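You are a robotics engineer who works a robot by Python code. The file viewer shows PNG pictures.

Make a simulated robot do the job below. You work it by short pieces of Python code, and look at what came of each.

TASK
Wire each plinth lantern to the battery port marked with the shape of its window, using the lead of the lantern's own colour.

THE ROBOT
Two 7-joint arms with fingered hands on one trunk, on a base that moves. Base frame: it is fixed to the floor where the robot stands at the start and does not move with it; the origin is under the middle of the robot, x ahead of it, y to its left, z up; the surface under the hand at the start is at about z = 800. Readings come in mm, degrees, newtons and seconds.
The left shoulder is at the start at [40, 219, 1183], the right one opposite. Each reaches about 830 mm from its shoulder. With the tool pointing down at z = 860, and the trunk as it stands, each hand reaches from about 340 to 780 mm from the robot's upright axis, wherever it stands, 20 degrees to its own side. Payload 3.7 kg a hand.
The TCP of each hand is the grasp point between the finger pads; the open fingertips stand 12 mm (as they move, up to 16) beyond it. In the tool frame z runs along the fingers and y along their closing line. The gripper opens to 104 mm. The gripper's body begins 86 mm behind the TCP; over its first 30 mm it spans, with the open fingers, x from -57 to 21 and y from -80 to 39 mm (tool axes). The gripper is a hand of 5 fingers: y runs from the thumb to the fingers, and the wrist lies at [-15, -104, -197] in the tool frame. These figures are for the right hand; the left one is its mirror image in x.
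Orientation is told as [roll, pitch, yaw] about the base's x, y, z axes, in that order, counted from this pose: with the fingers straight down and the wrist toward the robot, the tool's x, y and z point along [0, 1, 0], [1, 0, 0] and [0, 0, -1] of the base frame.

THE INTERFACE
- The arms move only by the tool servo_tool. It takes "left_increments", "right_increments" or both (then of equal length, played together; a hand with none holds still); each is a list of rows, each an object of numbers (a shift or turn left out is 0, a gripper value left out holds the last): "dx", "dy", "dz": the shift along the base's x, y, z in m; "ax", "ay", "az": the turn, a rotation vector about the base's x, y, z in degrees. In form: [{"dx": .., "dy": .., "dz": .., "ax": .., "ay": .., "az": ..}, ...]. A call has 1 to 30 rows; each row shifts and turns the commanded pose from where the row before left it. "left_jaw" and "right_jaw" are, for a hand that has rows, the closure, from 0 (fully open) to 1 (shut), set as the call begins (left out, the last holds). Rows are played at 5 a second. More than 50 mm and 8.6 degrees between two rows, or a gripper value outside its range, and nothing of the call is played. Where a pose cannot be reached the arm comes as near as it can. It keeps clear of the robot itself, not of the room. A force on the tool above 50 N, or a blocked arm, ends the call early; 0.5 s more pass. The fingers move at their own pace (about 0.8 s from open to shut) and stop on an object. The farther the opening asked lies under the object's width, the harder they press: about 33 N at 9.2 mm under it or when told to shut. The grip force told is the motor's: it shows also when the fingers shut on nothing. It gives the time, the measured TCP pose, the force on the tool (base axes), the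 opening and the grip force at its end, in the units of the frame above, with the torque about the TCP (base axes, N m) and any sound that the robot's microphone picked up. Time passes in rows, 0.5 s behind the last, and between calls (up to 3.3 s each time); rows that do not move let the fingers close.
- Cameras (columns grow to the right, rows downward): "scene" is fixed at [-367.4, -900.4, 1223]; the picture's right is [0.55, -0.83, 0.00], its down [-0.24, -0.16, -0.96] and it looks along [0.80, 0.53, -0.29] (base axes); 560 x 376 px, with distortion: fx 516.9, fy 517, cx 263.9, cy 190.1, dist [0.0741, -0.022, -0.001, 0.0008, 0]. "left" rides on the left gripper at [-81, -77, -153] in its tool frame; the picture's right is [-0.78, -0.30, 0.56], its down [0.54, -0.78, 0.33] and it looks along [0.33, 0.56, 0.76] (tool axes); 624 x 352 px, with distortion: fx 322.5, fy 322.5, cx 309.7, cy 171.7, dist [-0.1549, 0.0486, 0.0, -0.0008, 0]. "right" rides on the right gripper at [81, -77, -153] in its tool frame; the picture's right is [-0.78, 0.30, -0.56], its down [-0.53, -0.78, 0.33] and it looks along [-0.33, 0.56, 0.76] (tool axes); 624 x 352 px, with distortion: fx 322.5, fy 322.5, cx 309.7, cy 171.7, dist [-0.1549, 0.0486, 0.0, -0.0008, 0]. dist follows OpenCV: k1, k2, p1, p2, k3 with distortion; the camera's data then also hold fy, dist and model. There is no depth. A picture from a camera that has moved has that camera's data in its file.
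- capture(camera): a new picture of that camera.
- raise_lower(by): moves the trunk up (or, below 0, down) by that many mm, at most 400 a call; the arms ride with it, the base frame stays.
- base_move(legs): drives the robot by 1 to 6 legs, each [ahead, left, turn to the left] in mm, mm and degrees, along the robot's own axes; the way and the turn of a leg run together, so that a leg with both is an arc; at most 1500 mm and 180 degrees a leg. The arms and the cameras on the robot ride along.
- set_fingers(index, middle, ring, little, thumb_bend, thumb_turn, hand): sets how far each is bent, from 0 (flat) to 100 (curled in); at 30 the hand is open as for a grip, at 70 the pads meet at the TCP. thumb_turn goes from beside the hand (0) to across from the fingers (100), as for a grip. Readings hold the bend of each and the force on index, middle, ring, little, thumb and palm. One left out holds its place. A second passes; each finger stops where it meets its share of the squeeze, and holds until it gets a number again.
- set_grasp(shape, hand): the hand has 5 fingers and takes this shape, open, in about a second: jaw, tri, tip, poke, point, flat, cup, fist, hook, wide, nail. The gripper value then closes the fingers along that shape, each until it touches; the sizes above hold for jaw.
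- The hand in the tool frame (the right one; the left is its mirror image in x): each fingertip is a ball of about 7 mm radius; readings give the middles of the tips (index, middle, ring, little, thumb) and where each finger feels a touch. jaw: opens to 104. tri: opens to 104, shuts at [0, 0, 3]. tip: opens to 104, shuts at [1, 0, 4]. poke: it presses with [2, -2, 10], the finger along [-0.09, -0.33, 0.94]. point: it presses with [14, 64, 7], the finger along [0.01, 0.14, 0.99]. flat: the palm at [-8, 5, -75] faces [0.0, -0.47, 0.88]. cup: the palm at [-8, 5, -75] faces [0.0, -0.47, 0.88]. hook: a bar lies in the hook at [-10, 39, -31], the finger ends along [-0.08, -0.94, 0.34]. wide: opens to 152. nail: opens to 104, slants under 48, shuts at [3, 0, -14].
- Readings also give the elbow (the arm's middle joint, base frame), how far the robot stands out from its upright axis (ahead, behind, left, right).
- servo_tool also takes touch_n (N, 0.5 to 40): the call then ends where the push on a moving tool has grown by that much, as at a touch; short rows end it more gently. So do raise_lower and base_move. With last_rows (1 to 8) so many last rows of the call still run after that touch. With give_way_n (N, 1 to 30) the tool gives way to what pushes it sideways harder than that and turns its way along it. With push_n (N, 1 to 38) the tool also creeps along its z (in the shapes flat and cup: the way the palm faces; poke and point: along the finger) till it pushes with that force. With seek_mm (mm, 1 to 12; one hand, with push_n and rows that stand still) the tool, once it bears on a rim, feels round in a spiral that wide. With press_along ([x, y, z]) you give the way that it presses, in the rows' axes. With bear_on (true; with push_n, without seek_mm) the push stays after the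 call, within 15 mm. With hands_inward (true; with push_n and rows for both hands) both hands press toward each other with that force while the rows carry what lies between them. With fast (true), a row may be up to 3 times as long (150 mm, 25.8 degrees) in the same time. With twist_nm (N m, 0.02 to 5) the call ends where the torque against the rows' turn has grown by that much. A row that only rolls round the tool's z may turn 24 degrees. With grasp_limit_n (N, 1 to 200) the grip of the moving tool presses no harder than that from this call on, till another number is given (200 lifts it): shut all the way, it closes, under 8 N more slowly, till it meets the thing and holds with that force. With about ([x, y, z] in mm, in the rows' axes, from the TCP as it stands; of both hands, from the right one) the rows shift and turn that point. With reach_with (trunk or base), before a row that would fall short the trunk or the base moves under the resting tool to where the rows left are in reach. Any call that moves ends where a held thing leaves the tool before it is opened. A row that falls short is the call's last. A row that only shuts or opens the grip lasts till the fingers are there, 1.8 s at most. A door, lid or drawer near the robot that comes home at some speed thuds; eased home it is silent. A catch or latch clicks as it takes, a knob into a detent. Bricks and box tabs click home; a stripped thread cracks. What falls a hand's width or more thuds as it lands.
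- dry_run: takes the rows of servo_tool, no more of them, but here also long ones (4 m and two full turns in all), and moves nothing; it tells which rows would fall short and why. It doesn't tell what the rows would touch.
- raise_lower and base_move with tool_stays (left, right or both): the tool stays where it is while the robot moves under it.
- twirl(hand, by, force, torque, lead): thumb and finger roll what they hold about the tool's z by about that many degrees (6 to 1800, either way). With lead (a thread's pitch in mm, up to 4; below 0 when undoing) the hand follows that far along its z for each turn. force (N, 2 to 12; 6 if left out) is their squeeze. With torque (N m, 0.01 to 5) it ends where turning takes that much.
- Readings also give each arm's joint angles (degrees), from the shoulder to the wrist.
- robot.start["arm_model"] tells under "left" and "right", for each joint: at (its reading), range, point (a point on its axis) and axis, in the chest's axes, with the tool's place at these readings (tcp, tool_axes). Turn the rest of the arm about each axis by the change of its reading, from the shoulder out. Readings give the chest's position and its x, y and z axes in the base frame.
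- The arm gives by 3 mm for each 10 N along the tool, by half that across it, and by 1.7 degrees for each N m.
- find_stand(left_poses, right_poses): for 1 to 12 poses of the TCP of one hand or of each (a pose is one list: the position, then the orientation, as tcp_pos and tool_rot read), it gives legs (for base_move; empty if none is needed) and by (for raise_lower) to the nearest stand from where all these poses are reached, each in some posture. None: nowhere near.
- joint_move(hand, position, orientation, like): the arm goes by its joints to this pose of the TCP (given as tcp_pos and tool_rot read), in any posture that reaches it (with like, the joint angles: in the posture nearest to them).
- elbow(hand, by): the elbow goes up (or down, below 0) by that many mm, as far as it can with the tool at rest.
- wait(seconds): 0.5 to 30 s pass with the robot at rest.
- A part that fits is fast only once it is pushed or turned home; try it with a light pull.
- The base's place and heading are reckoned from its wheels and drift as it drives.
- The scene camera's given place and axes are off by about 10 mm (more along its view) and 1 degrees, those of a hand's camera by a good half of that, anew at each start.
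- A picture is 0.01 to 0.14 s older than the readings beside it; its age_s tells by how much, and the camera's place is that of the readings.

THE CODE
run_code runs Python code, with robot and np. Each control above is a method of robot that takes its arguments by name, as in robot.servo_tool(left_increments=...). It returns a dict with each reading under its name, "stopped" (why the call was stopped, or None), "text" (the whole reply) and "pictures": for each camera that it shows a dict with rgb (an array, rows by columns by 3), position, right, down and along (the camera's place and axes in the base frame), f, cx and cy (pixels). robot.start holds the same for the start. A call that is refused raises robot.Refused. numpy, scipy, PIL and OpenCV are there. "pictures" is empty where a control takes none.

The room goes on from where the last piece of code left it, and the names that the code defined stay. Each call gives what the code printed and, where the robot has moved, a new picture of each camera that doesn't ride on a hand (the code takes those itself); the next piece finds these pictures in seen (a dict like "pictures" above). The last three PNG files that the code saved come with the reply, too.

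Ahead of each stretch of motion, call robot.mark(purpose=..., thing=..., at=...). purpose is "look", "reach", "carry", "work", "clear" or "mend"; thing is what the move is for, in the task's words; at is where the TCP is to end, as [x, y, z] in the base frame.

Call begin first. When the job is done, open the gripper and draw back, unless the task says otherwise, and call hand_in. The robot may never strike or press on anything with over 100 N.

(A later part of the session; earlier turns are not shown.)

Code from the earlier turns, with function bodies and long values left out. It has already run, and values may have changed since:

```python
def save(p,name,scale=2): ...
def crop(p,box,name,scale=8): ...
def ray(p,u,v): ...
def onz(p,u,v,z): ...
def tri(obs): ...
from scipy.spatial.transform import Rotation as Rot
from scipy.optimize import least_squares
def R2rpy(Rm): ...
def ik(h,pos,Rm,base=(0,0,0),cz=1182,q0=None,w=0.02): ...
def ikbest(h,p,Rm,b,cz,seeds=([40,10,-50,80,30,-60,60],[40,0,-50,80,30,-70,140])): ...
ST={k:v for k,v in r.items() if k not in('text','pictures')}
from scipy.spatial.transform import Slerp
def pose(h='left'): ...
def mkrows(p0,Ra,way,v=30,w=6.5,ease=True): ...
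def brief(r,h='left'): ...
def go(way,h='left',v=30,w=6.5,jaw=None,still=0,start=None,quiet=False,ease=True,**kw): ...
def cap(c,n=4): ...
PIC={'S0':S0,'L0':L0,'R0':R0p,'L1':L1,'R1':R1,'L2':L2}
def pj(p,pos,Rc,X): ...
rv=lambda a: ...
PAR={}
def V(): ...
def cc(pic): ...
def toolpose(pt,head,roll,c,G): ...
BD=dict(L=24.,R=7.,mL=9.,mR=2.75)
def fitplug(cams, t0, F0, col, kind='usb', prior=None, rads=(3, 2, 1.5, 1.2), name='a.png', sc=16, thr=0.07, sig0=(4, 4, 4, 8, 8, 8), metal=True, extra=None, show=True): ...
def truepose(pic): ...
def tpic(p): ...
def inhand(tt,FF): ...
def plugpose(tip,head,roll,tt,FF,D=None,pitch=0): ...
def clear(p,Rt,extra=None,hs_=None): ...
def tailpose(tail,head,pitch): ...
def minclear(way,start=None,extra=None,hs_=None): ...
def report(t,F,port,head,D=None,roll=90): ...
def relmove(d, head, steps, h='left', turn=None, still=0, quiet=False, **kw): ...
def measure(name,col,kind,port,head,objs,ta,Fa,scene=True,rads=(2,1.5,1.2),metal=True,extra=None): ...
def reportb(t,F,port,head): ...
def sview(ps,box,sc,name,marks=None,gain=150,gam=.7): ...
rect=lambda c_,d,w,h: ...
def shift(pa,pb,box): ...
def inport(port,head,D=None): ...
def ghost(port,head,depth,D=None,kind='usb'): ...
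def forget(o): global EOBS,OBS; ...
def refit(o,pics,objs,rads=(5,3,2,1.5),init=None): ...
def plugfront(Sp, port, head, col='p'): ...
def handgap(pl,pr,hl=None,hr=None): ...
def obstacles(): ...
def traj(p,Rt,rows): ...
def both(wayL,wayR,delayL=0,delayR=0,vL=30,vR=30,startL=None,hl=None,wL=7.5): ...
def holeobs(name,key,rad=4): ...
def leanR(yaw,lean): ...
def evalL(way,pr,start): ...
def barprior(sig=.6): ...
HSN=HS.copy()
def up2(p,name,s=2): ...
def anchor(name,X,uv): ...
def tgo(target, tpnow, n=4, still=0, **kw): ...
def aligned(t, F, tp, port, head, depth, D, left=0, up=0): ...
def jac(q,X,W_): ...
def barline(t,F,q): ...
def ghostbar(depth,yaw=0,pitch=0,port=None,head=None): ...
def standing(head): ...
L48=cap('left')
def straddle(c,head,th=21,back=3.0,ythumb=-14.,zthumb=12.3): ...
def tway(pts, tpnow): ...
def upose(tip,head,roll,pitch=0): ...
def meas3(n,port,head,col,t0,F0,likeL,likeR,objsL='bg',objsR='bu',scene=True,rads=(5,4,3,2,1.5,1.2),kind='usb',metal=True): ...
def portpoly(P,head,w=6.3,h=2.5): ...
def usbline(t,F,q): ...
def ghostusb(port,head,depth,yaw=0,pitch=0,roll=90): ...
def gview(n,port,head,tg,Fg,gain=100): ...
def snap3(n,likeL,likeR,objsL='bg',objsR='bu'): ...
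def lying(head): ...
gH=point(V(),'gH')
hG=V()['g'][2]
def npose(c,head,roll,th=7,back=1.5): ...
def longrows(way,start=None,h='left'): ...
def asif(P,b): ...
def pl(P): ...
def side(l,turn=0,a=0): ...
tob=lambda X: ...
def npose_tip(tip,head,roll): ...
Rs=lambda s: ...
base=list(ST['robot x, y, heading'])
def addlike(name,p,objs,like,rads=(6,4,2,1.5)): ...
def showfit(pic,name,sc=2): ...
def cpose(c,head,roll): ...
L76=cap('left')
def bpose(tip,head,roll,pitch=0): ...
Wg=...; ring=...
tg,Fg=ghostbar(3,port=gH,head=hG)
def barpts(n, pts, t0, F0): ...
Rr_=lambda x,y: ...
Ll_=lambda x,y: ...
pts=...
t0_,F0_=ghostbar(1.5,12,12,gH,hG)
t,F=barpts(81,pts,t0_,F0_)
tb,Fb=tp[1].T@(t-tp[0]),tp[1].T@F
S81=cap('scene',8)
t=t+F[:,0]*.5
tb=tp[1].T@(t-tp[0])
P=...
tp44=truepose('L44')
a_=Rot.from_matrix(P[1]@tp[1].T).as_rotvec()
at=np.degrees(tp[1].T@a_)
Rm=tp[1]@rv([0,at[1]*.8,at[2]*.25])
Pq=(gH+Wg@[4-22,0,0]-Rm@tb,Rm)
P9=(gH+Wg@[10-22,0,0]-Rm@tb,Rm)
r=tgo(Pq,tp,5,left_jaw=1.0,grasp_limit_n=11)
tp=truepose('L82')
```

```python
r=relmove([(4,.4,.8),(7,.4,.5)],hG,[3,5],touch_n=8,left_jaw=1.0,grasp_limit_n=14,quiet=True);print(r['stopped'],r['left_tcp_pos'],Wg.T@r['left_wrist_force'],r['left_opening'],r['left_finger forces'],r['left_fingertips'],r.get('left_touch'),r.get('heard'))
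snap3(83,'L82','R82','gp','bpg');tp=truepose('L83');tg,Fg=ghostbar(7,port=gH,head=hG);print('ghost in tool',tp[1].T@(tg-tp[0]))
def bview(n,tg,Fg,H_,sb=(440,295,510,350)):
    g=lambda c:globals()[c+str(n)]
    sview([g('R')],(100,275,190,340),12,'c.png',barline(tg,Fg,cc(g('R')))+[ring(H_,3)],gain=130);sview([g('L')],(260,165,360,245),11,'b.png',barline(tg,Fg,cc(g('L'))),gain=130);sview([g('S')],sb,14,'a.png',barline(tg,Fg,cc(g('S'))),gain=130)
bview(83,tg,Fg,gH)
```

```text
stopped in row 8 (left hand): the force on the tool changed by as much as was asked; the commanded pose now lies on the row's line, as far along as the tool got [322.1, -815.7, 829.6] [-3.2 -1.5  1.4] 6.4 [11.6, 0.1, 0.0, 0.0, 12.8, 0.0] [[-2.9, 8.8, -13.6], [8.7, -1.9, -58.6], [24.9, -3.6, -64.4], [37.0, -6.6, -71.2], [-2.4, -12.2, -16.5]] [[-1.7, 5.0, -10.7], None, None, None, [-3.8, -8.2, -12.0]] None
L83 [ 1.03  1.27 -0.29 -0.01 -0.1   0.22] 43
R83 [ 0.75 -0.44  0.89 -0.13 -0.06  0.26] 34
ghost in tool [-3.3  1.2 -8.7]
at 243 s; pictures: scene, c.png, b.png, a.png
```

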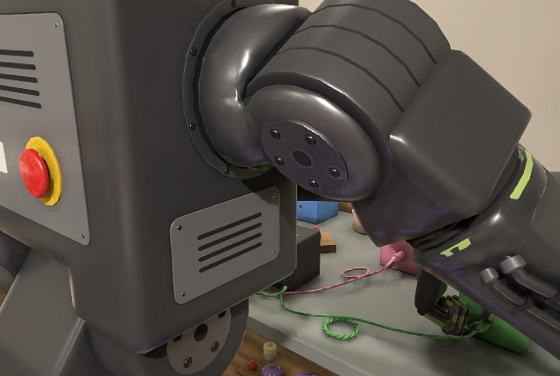

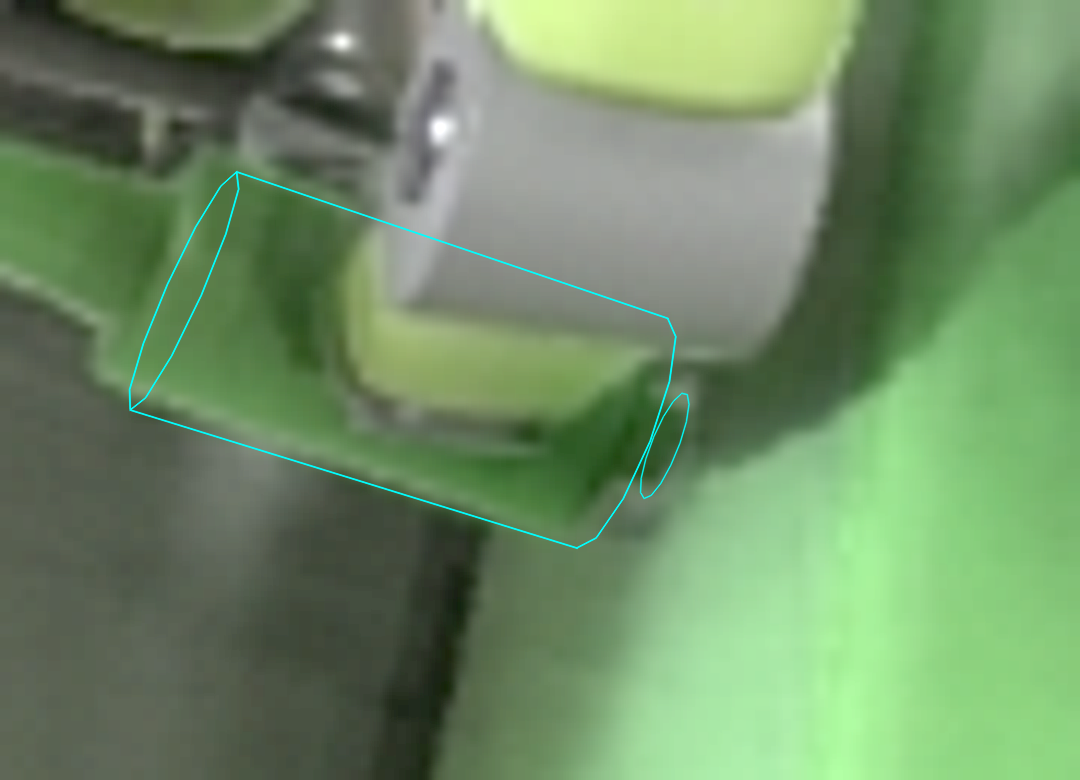

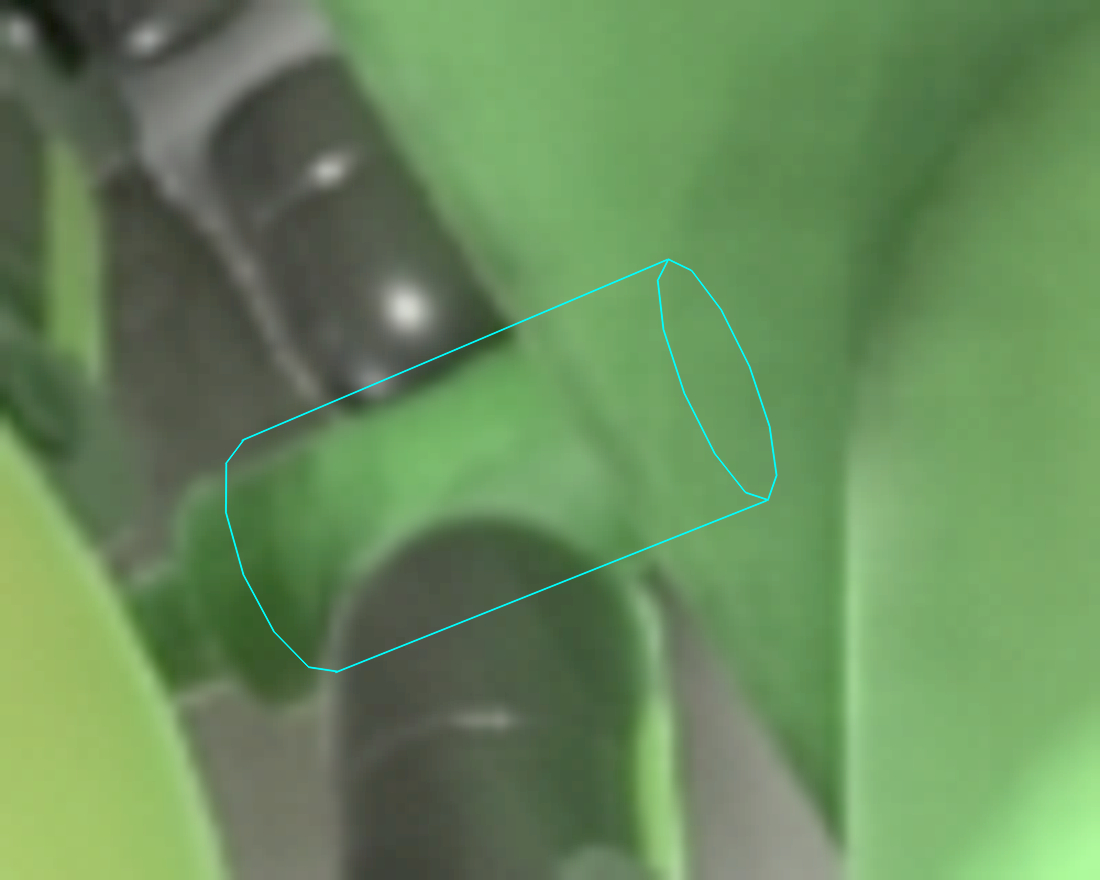

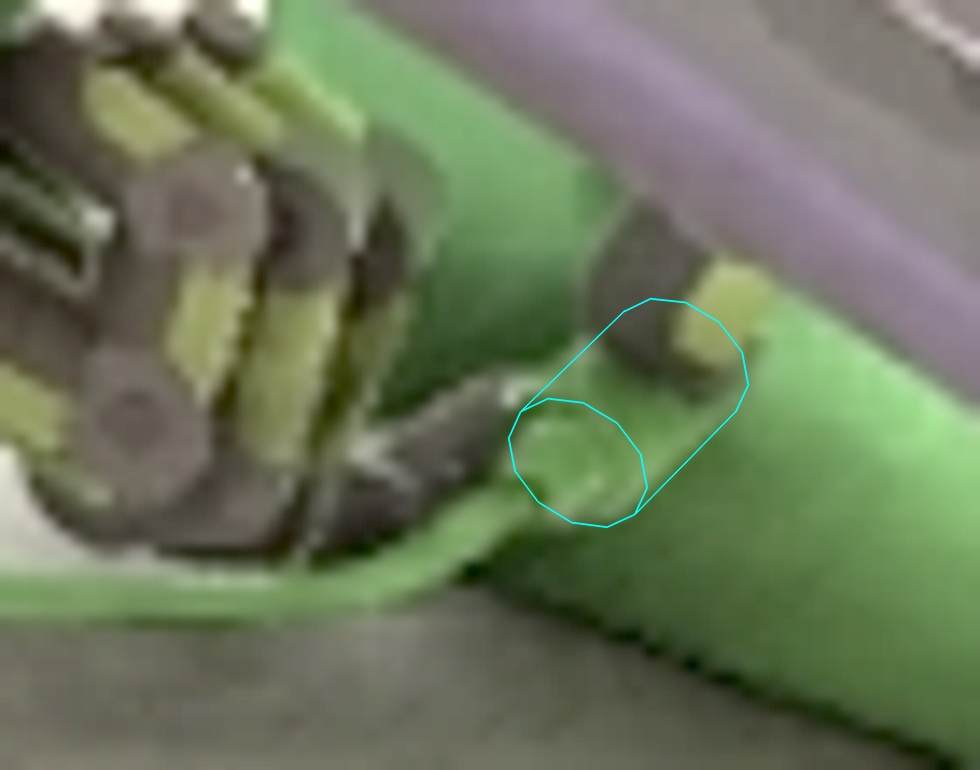

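```python
print([(round(a,1),b,c) for a,b,c in clear(*tp,hs_=HSN)[:3]])
pinch=tp[0]+tp[1]@np.array([-2.7,-1.6,-11])
for ty,tz in((0,0),(-5,0),(0,4),(-5,4),(-8,6)):
    Rm=tp[1]@rv([0,ty,tz]);Pq=(pinch+Wg@[6,.2,-1.4]-Rm@np.array([-2.7,-1.6,-11]),Rm);print(ty,tz,[(round(a,1),b,c) for a,b,c in clear(*Pq,hs_=HSN)[:3]],handgap(Pq,truepose('R83'),HSN))
```

```text
[(np.float64(3.1), 'g', 5), (np.float64(8.4), 'gjar', 7), (np.float64(12.0), 'table', 1)]
0 0 [(np.float64(-2.6), 'g', 5), (np.float64(2.6), 'gjar', 7), (np.float64(10.6), 'table', 1)] (41, 23, 1)
-5 0 [(np.float64(-1.8), 'g', 5), (np.float64(4.2), 'gjar', 5), (np.float64(10.7), 'table', 1)] (42, 23, 1)
0 4 [(np.float64(-0.8), 'g', 5), (np.float64(4.7), 'gjar', 7), (np.float64(10.8), 'table', 1)] (37, 23, 1)
-5 4 [(np.float64(0.0), 'g', 5), (np.float64(6.5), 'gjar', 5), (np.float64(10.9), 'table', 1)] (39, 23, 1)
-8 6 [(np.float64(1.4), 'g', 5), (np.float64(8.2), 'gjar', 5), (np.float64(11.1), 'table', 1)] (39, 23, 1)
at 243 s; pictures: none, as the robot has not moved
```

```python
tn=Wg.T@(tp[1]@np.array([0,-4,4.]));ab=[float(x) for x in pose()[1]@np.array([-2.7,-1.6,-11])]
r=relmove([(3,.3,-1.4),(11,0,0)],hG,[3,8],turn=[tn,None],about=ab,touch_n=13,left_jaw=1.0,grasp_limit_n=17,quiet=True);print(r['stopped'],r['left_tcp_pos'],Wg.T@r['left_wrist_force'],r['left_opening'],r['left_finger forces'],r['left_fingertips'],r.get('left_touch'),r.get('heard'))
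snap3(84,'L83','R83','gp','bpg');tp=truepose('L84');tg,Fg=ghostbar(9.5,port=gH,head=hG);print('ghost in tool',tp[1].T@(tg-tp[0]),[(round(a,1),b,c) for a,b,c in clear(*tp,hs_=HSN)[:3]])
bview(84,tg,Fg,gH)
```

```text
None [331.0, -816.8, 827.4] [-14.9  -0.6   2.2] 6.4 [13.7, 0.0, 0.1, 0.0, 15.5, 0.0] [[-1.8, 10.8, -12.2], [8.7, -1.9, -58.6], [24.9, -3.6, -64.4], [37.0, -6.6, -71.2], [-0.5, -11.5, -15.6]] [[-1.4, 5.2, -11.2], None, None, None, [-2.4, -7.1, -11.8]] snap
L84 [ 1.22  1.18  0.02  0.   -0.09  0.19] 45
R84 [ 0.34 -1.69 -0.42 -0.22  0.    0.21] 39
ghost in tool [  2.5   0.7 -10.4] [(np.float64(-1.7), 'g', 5), (np.float64(4.1), 'gjar', 5), (np.float64(11.4), 'table', 1)]
at 245 s; pictures: scene, c.png, b.png, a.png
```

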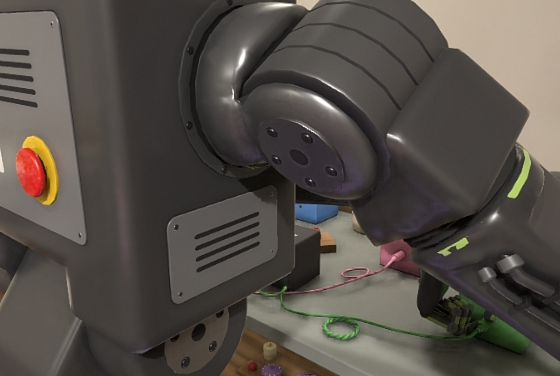

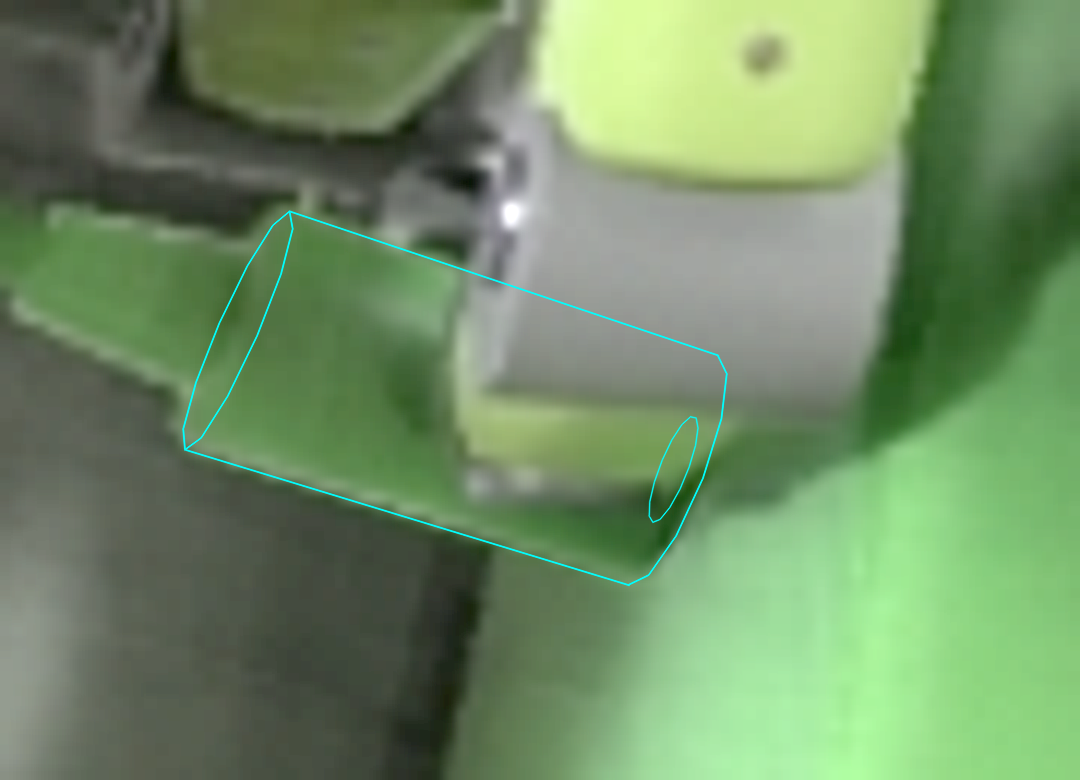

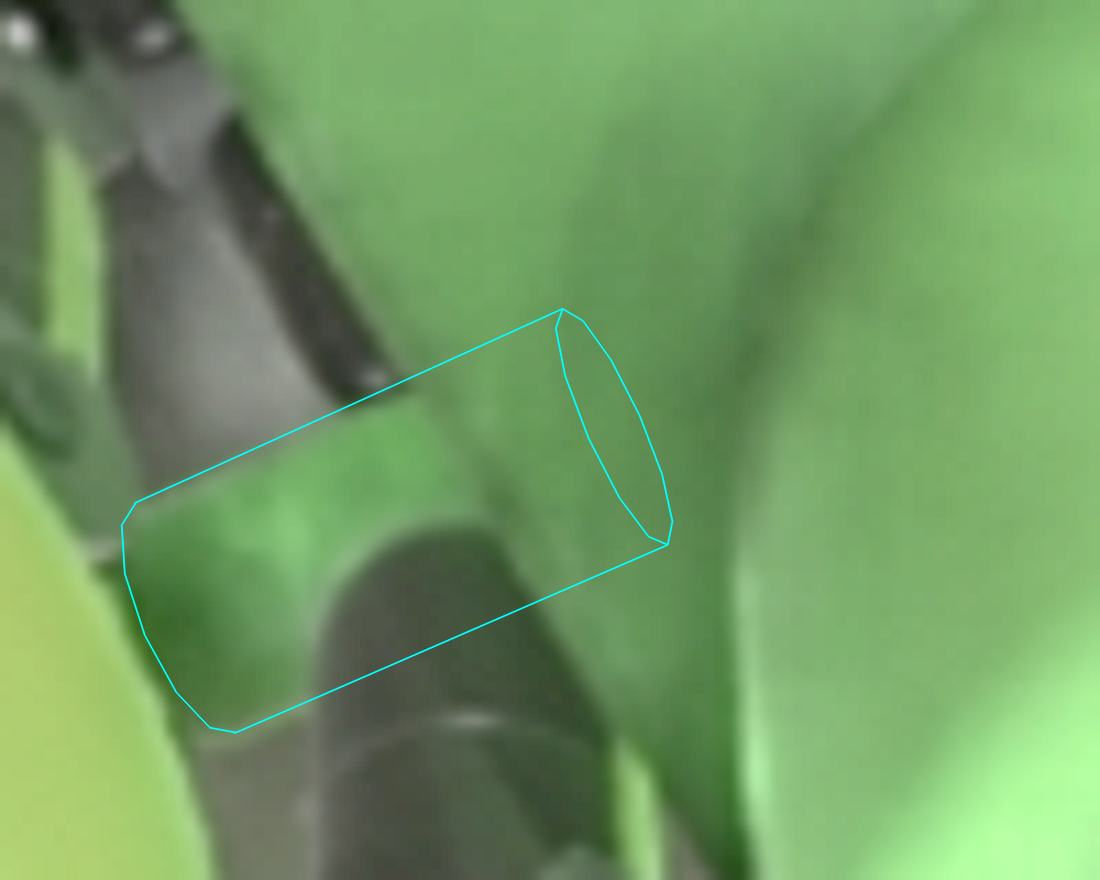

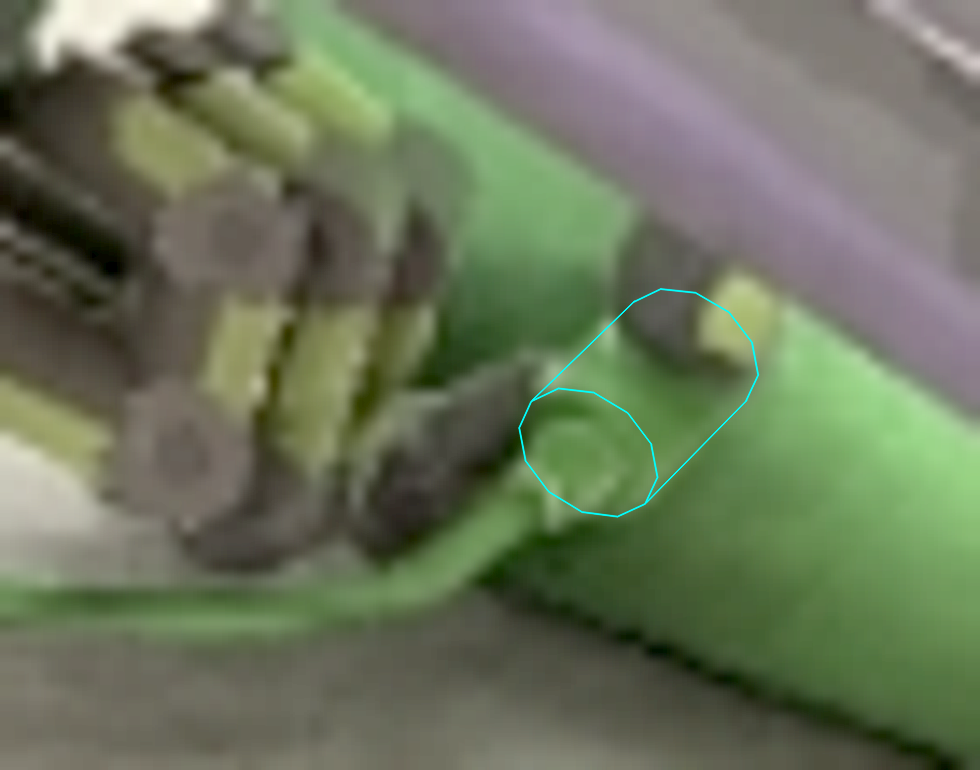

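```python
import inspect
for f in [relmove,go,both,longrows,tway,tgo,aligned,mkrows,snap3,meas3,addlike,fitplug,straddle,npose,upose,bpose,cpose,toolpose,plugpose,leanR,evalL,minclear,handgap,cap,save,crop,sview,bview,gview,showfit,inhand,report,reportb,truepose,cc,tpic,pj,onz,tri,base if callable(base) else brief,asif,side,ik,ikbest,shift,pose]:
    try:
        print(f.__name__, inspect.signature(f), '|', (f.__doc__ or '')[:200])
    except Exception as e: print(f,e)
print(pose('left'),pose('right'))
print(list(PAR.keys()))
print(list(PIC.keys()))
```

```text
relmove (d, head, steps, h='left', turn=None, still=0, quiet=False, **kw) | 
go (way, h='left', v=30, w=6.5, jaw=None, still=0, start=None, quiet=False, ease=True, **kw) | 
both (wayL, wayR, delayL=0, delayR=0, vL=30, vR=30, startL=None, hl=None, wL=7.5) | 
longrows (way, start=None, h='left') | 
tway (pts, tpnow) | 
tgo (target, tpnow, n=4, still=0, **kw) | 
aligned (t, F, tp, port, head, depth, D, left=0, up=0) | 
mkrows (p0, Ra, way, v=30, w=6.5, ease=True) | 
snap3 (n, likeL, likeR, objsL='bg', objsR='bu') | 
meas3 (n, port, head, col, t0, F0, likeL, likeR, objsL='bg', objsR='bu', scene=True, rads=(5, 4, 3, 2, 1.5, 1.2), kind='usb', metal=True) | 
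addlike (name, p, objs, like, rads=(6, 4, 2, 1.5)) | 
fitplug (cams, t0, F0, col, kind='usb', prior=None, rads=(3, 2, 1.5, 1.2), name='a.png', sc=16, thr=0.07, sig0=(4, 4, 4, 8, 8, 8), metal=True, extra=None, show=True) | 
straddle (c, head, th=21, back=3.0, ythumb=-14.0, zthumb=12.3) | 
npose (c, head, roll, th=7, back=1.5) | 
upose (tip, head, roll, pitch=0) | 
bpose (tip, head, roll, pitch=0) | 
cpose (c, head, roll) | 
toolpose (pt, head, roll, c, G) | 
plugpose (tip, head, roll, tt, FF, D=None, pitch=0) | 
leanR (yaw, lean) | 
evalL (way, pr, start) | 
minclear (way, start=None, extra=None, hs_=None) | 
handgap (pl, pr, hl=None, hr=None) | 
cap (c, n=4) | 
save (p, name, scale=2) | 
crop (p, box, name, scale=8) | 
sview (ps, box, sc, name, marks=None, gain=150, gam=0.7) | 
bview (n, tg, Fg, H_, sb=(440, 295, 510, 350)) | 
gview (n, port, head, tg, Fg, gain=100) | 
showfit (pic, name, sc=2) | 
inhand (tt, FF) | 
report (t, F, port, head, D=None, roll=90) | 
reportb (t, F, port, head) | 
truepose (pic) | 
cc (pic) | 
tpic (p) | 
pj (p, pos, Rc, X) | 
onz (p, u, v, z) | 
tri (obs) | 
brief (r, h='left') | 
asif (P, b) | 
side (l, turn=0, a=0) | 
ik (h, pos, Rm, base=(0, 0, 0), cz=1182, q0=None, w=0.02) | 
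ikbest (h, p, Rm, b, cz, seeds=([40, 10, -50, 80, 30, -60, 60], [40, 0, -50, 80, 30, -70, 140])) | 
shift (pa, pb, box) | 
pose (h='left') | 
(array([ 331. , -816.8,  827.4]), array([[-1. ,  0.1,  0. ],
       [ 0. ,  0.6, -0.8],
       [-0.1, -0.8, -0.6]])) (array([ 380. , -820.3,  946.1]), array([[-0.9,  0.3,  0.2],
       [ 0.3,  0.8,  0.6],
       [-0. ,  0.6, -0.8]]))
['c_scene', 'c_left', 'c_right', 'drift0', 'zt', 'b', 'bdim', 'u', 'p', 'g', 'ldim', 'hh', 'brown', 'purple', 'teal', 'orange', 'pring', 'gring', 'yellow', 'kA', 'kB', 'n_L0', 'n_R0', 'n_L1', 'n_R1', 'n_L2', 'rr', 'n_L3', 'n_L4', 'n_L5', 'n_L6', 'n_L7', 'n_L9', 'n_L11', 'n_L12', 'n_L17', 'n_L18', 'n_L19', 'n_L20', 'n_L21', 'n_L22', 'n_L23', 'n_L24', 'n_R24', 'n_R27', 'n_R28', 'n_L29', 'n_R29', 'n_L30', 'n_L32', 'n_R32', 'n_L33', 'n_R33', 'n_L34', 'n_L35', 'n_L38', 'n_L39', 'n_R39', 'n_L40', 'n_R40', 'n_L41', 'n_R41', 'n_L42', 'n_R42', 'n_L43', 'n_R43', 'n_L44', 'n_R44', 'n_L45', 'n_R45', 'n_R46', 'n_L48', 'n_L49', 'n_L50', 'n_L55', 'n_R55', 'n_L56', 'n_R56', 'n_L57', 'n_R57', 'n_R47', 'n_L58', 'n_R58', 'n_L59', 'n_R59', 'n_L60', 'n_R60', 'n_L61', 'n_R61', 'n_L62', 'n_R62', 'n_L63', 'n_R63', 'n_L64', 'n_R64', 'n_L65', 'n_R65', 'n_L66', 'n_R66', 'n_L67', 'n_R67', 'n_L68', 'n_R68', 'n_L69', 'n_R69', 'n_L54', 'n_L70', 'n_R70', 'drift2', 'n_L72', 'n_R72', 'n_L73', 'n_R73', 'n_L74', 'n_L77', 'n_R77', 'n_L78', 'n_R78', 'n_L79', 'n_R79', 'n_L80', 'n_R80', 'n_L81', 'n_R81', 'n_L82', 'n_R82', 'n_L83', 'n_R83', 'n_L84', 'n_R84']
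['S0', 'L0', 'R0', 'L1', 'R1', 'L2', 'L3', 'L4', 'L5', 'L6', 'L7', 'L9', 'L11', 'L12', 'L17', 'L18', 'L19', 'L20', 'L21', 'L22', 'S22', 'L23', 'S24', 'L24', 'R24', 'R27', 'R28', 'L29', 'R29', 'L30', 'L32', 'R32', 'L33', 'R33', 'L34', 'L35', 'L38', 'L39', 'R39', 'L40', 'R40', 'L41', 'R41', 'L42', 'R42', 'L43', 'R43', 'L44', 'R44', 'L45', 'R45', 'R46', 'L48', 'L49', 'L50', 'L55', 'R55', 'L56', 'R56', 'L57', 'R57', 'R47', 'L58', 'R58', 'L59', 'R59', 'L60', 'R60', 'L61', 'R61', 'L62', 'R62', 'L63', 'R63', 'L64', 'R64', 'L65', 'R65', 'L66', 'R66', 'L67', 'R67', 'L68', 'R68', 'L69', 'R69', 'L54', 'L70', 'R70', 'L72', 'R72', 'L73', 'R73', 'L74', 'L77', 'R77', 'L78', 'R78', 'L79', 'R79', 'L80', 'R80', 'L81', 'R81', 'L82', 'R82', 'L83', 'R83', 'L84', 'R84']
at 245 s; pictures: none, as the robot has not moved
```

```python
robot.mark(purpose="work",thing="green lead's round plug (light pull check)",at=[320,-815,827])
r=relmove([(-11.5,0,0)],hG,[6],still=2)
print(r['text'][:1500] if isinstance(r,dict) else r)
```

```text
t 246.8 stopped: None
   tcp_pos [331.0, -813.7, 826.1]
   tool_rot [-9.0, 54.7, 83.2]
   wrist_force [5.2, -0.8, 1.2]
   moment [-0.01, 0.05, -0.03]
   opening 5.4
   grasp_force 17.2
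   finger forces [15.7, 0.0, 0.1, 0.0, 15.5, 0.1]
   fingertips [[-5.0, 9.7, -13.3], [8.7, -1.9, -58.6], [24.9, -3.6, -64.4], [37.0, -6.6, -71.2], [-2.9, -12.6, -14.9]]
   joint angles [54.5, -4.4, -75.1, 75.7, 48.3, -77.3, 172.4]
   elbow [246.3, -423.2, 1007.8]
   left_mean force [5.01, -0.83, 1.49]
   left_touch [[-4.5, 4.6, -11.0], None, None, None, [-5.2, -6.8, -11.9]]
   right_mean force [1.01, -2.38, 14.47]
   right_still pressing with 14
   right_touch [None, None, None, None, [4.9, -17.8, 11.5]]
   left joints allow a turn about the tool's z of [140.0, -30.0]
   stops so far 1
   moved (in,left,up) [-0.6  3.  -1.3] force [5.1 0.1 1.5]
time: 246.8
left_tcp_pos: [331.0, -813.7, 826.1]
left_tool_rot: [-9.0, 54.7, 83.2]
left_wrist_force: [5.2, -0.8, 1.2]
left_mean force: [5.01, -0.83, 1.49]
left_moment: [-0.01, 0.05, -0.03]
left_opening: 5.4
left_grasp_force: 17.2
left_shape: nail
left_bend: [75.0, 100.0, 100.0, 100.0, 50.0, 100.0]
left_finger forces: [15.7, 0.0, 0.1, 0.0, 15.5, 0.1]
left_fingertips: [[-5.0, 9.7, -13.3], [8.7, -1.9, -58.6], [24.9, -3.6, -64.4], [37.0, -6.6, -71.2], [-2.9, -12.6, -14.9]]
left_touch: [[-4.5, 4.6, -11.0], -, -, -, [-5.2, -6.8, -11.9]]
left_joint angles: [54.5, -4.4, -75.1, 75.7, 48.3, -77.3, 172.4]
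left_elbow: [246.3, -423.2, 1007.8]
right_tcp_pos: [381.1, -820.3, 945.1]
right_tool_rot: [-0.4, -36.0, 71.0]
right_wrist_force: [-0.3, -1.4, 14.3]
right_mean force: [1.01, -2.38, 14.47]
right_still pressing with: 14
right_moment: [-0.13, 0.11, 0.05]
right_opening: 18.6
right_grasp_force: 0.1
right_shape: jaw
right_bend: [64.0, 64.0, 64.0, 64.0, 63.0, 100.0]
right_finger forces: [0.0, 0.1, 0.1, 0.0, 14.4, 0.0]
right_fingertips: [[5.7, 15.9, 3.9], [-10.3, 14.7, 4.6], [-26.9, 15.8, 0.1], [-41.9, 18.9, -12.0], [0.6, -16.0, 2.6]]
right_touch: [-, -, -, -, [4.9, -17.8, 11.5]]
right_joint angles: [32.9, 39.6, -17.6, 80.6, 112.8, -78.1, -71.4]
right_elbow: [37.2, -991.3, 989.1]
left joints allow a turn about the tool's z of: [140.0, -30.0]
trunk travel left (down, up): [-422.0, 49.0]
robot x, y, heading: [-77.8, -547.8, -9.4]
stands out: [558.0, 328.0, 275.0, 490.0]
chest position: [-77.9, -5
at 247 s; pictures: scene
```

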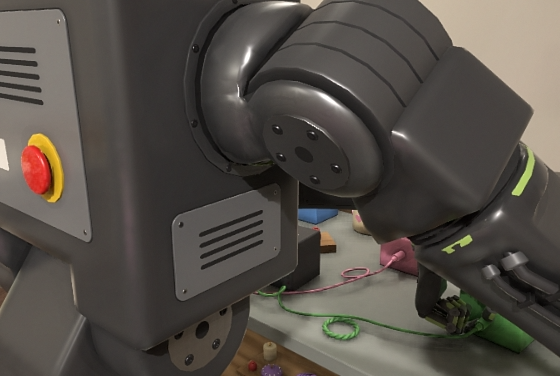

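```python
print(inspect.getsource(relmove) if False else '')
snap3(85,'L84','R84',objsL='g',objsR='g') if False else None
L85=cap('left');R85=cap('right')
save(L85,'a.png');save(R85,'b.png')
```

```text
at 247 s; pictures: a.png, b.png
```

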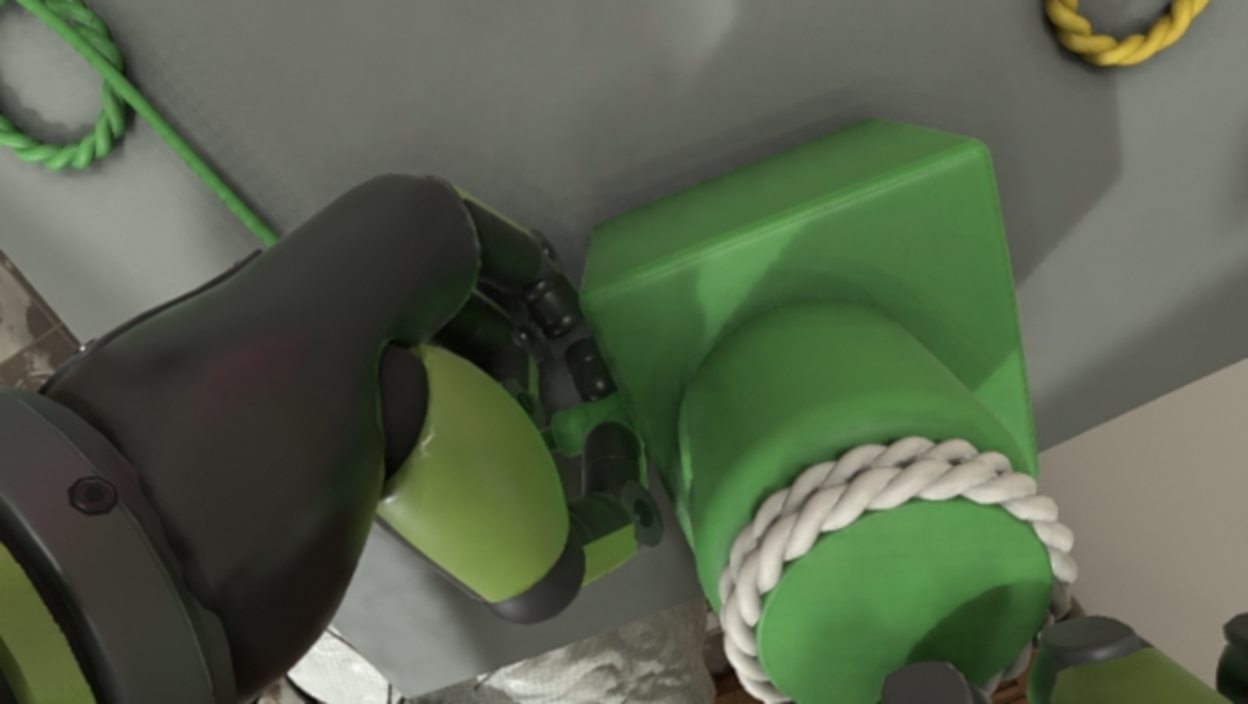

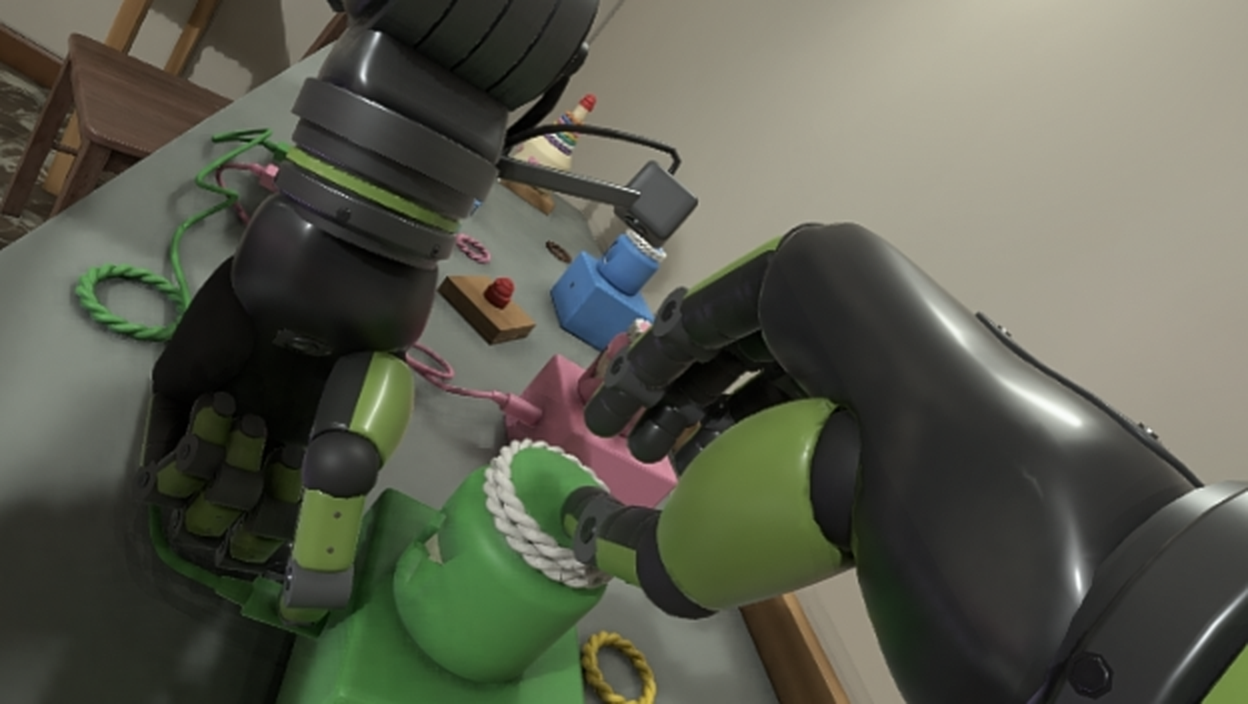

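```python
p0,R0_=pose('left')
robot.mark(purpose="clear",thing="green lead's round plug",at=list(np.round(p0+Wg@np.array([-16,30,45]))))
r=relmove([(3,0,-0.5)],hG,[2],still=2,left_jaw=0.76,grasp_limit_n=200)
```

```text
t 248.1 stopped: None
   tcp_pos [330.1, -814.4, 827.0]
   tool_rot [-8.7, 54.5, 83.2]
   wrist_force [1.1, 1.1, 1.1]
   moment [0.05, -0.01, -0.01]
   opening 25.2
   grasp_force 0.0
   finger forces [1.5, 0.1, 0.1, 0.0, 0.0, 0.0]
   fingertips [[-2.7, 18.0, -13.7], [8.2, -3.6, -48.0], [24.7, -7.2, -55.8], [36.6, -7.8, -63.6], [-2.8, -21.3, -14.7]]
   joint angles [54.5, -4.7, -75.1, 75.0, 48.6, -77.2, 172.0]
   elbow [245.2, -425.3, 1007.1]
   left_mean force [0.25, -0.07, 1.12]
   left_touch [[-0.4, 41.3, -14.8], None, None, None, None]
   right_mean force [-0.88, -1.86, 15.05]
   right_still pressing with 14
   right_touch [None, None, None, None, [4.3, -18.1, 12.7]]
   left joints allow a turn about the tool's z of [140.0, -30.0]
   stops so far 1
   moved (in,left,up) [-0.8 -0.9  0.9] force [ 0.3 -0.   1.1]
at 248 s; pictures: scene
```

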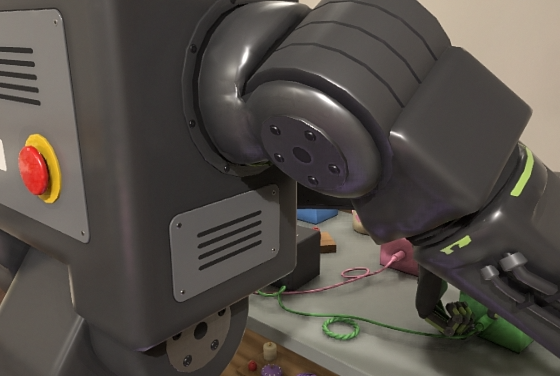

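```python
p0,R0_=pose('left')
way=[(p0+Wg@np.array([-5,14,13]),R0_),(p0+Wg@np.array([-16,34,50]),R0_)]
r=go(way,'left',v=14,quiet=False)
L86=cap('left');R86=cap('right')
save(L86,'a.png');save(R86,'b.png')
```

```text
t 249.7 stopped: None
   tcp_pos [322.1, -778.6, 876.2]
   tool_rot [-8.6, 54.6, 83.3]
   wrist_force [0.4, -0.3, -0.9]
   moment [-0.03, 0.01, 0.04]
   opening 24.7
   grasp_force 0.0
   finger forces [0.0, 0.0, 0.0, 0.0, 0.0, 0.0]
   fingertips [[-1.3, 20.6, -14.0], [8.4, -4.3, -46.9], [24.7, -7.2, -55.8], [35.6, -9.2, -62.2], [-2.8, -21.3, -14.7]]
   joint angles [51.8, 0.1, -66.3, 89.6, 46.3, -89.7, 172.9]
   elbow [241.5, -395.7, 995.6]
   right_still pressing with 14
   right_touch [None, None, None, None, [4.1, -18.3, 10.9]]
   left joints allow a turn about the tool's z of [160.0, -20.0]
   stops so far 1
   rows 6 err [ 1.3 -0.6 -0.8] [-0.1  0.1  0. ]
at 250 s; pictures: scene, a.png, b.png
```

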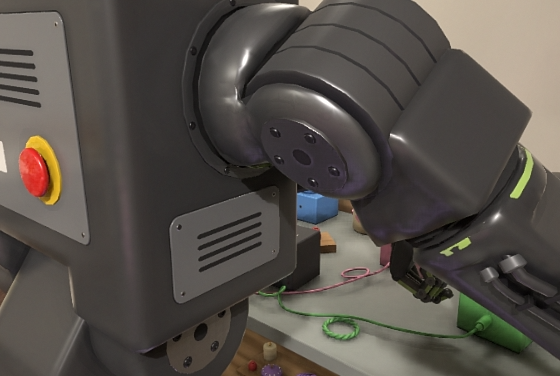

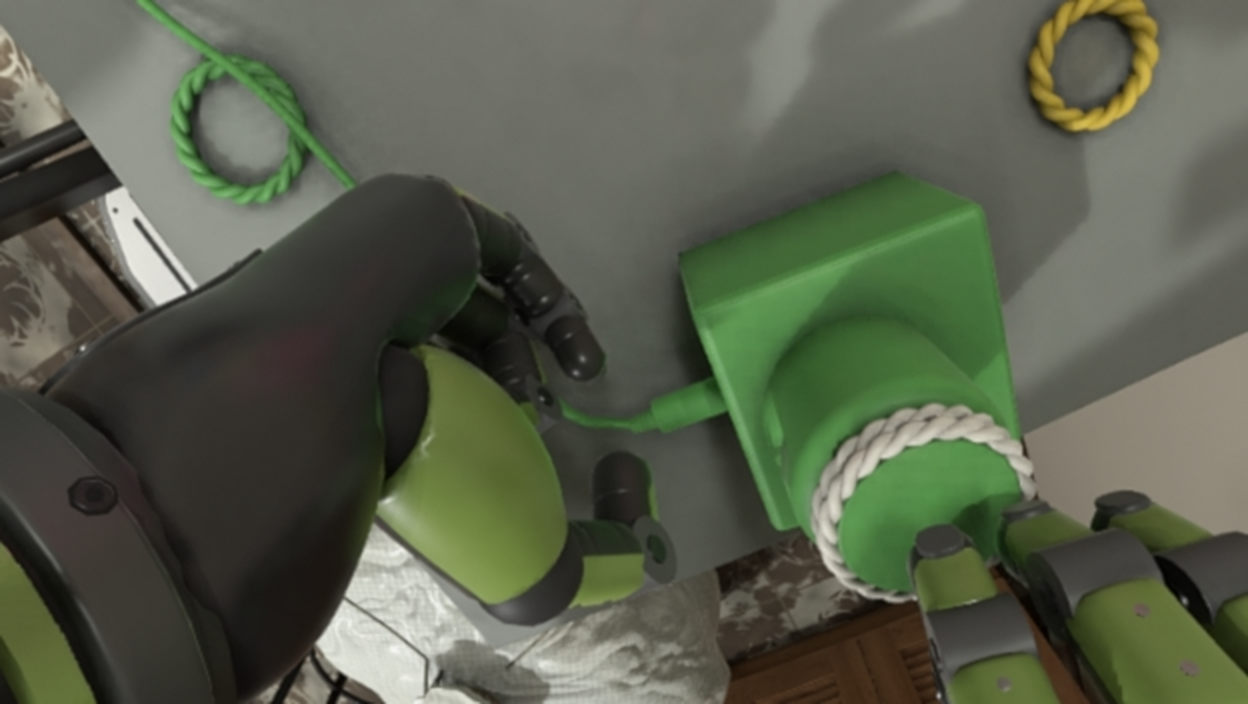

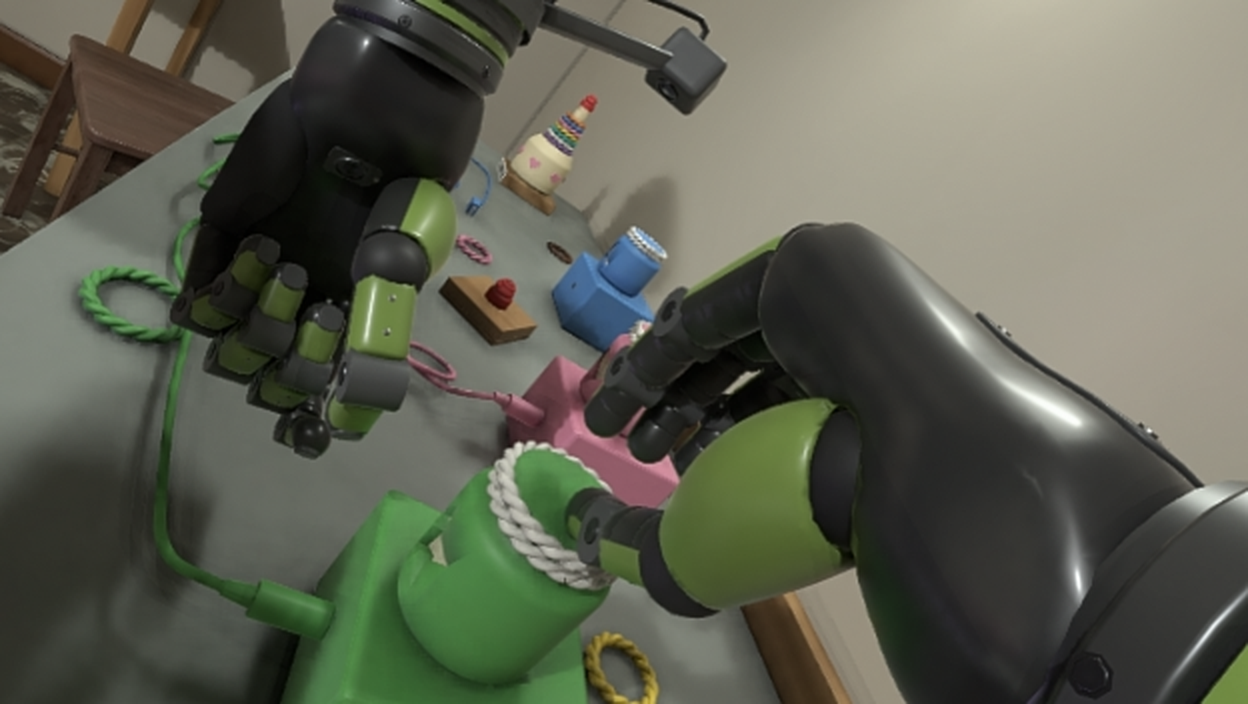

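```python
save(L76,'a.png');save(R70,'b.png');save(L48,'c.png')
print(L76.keys())
```

```text
dict_keys(['position', 'right', 'down', 'along', 'f', 'cx', 'cy', 'fy', 'dist', 'model', 'age_s', 'rgb', 'cam', 'read', 'id', 'st'])
at 250 s; pictures: a.png, b.png, c.png
```

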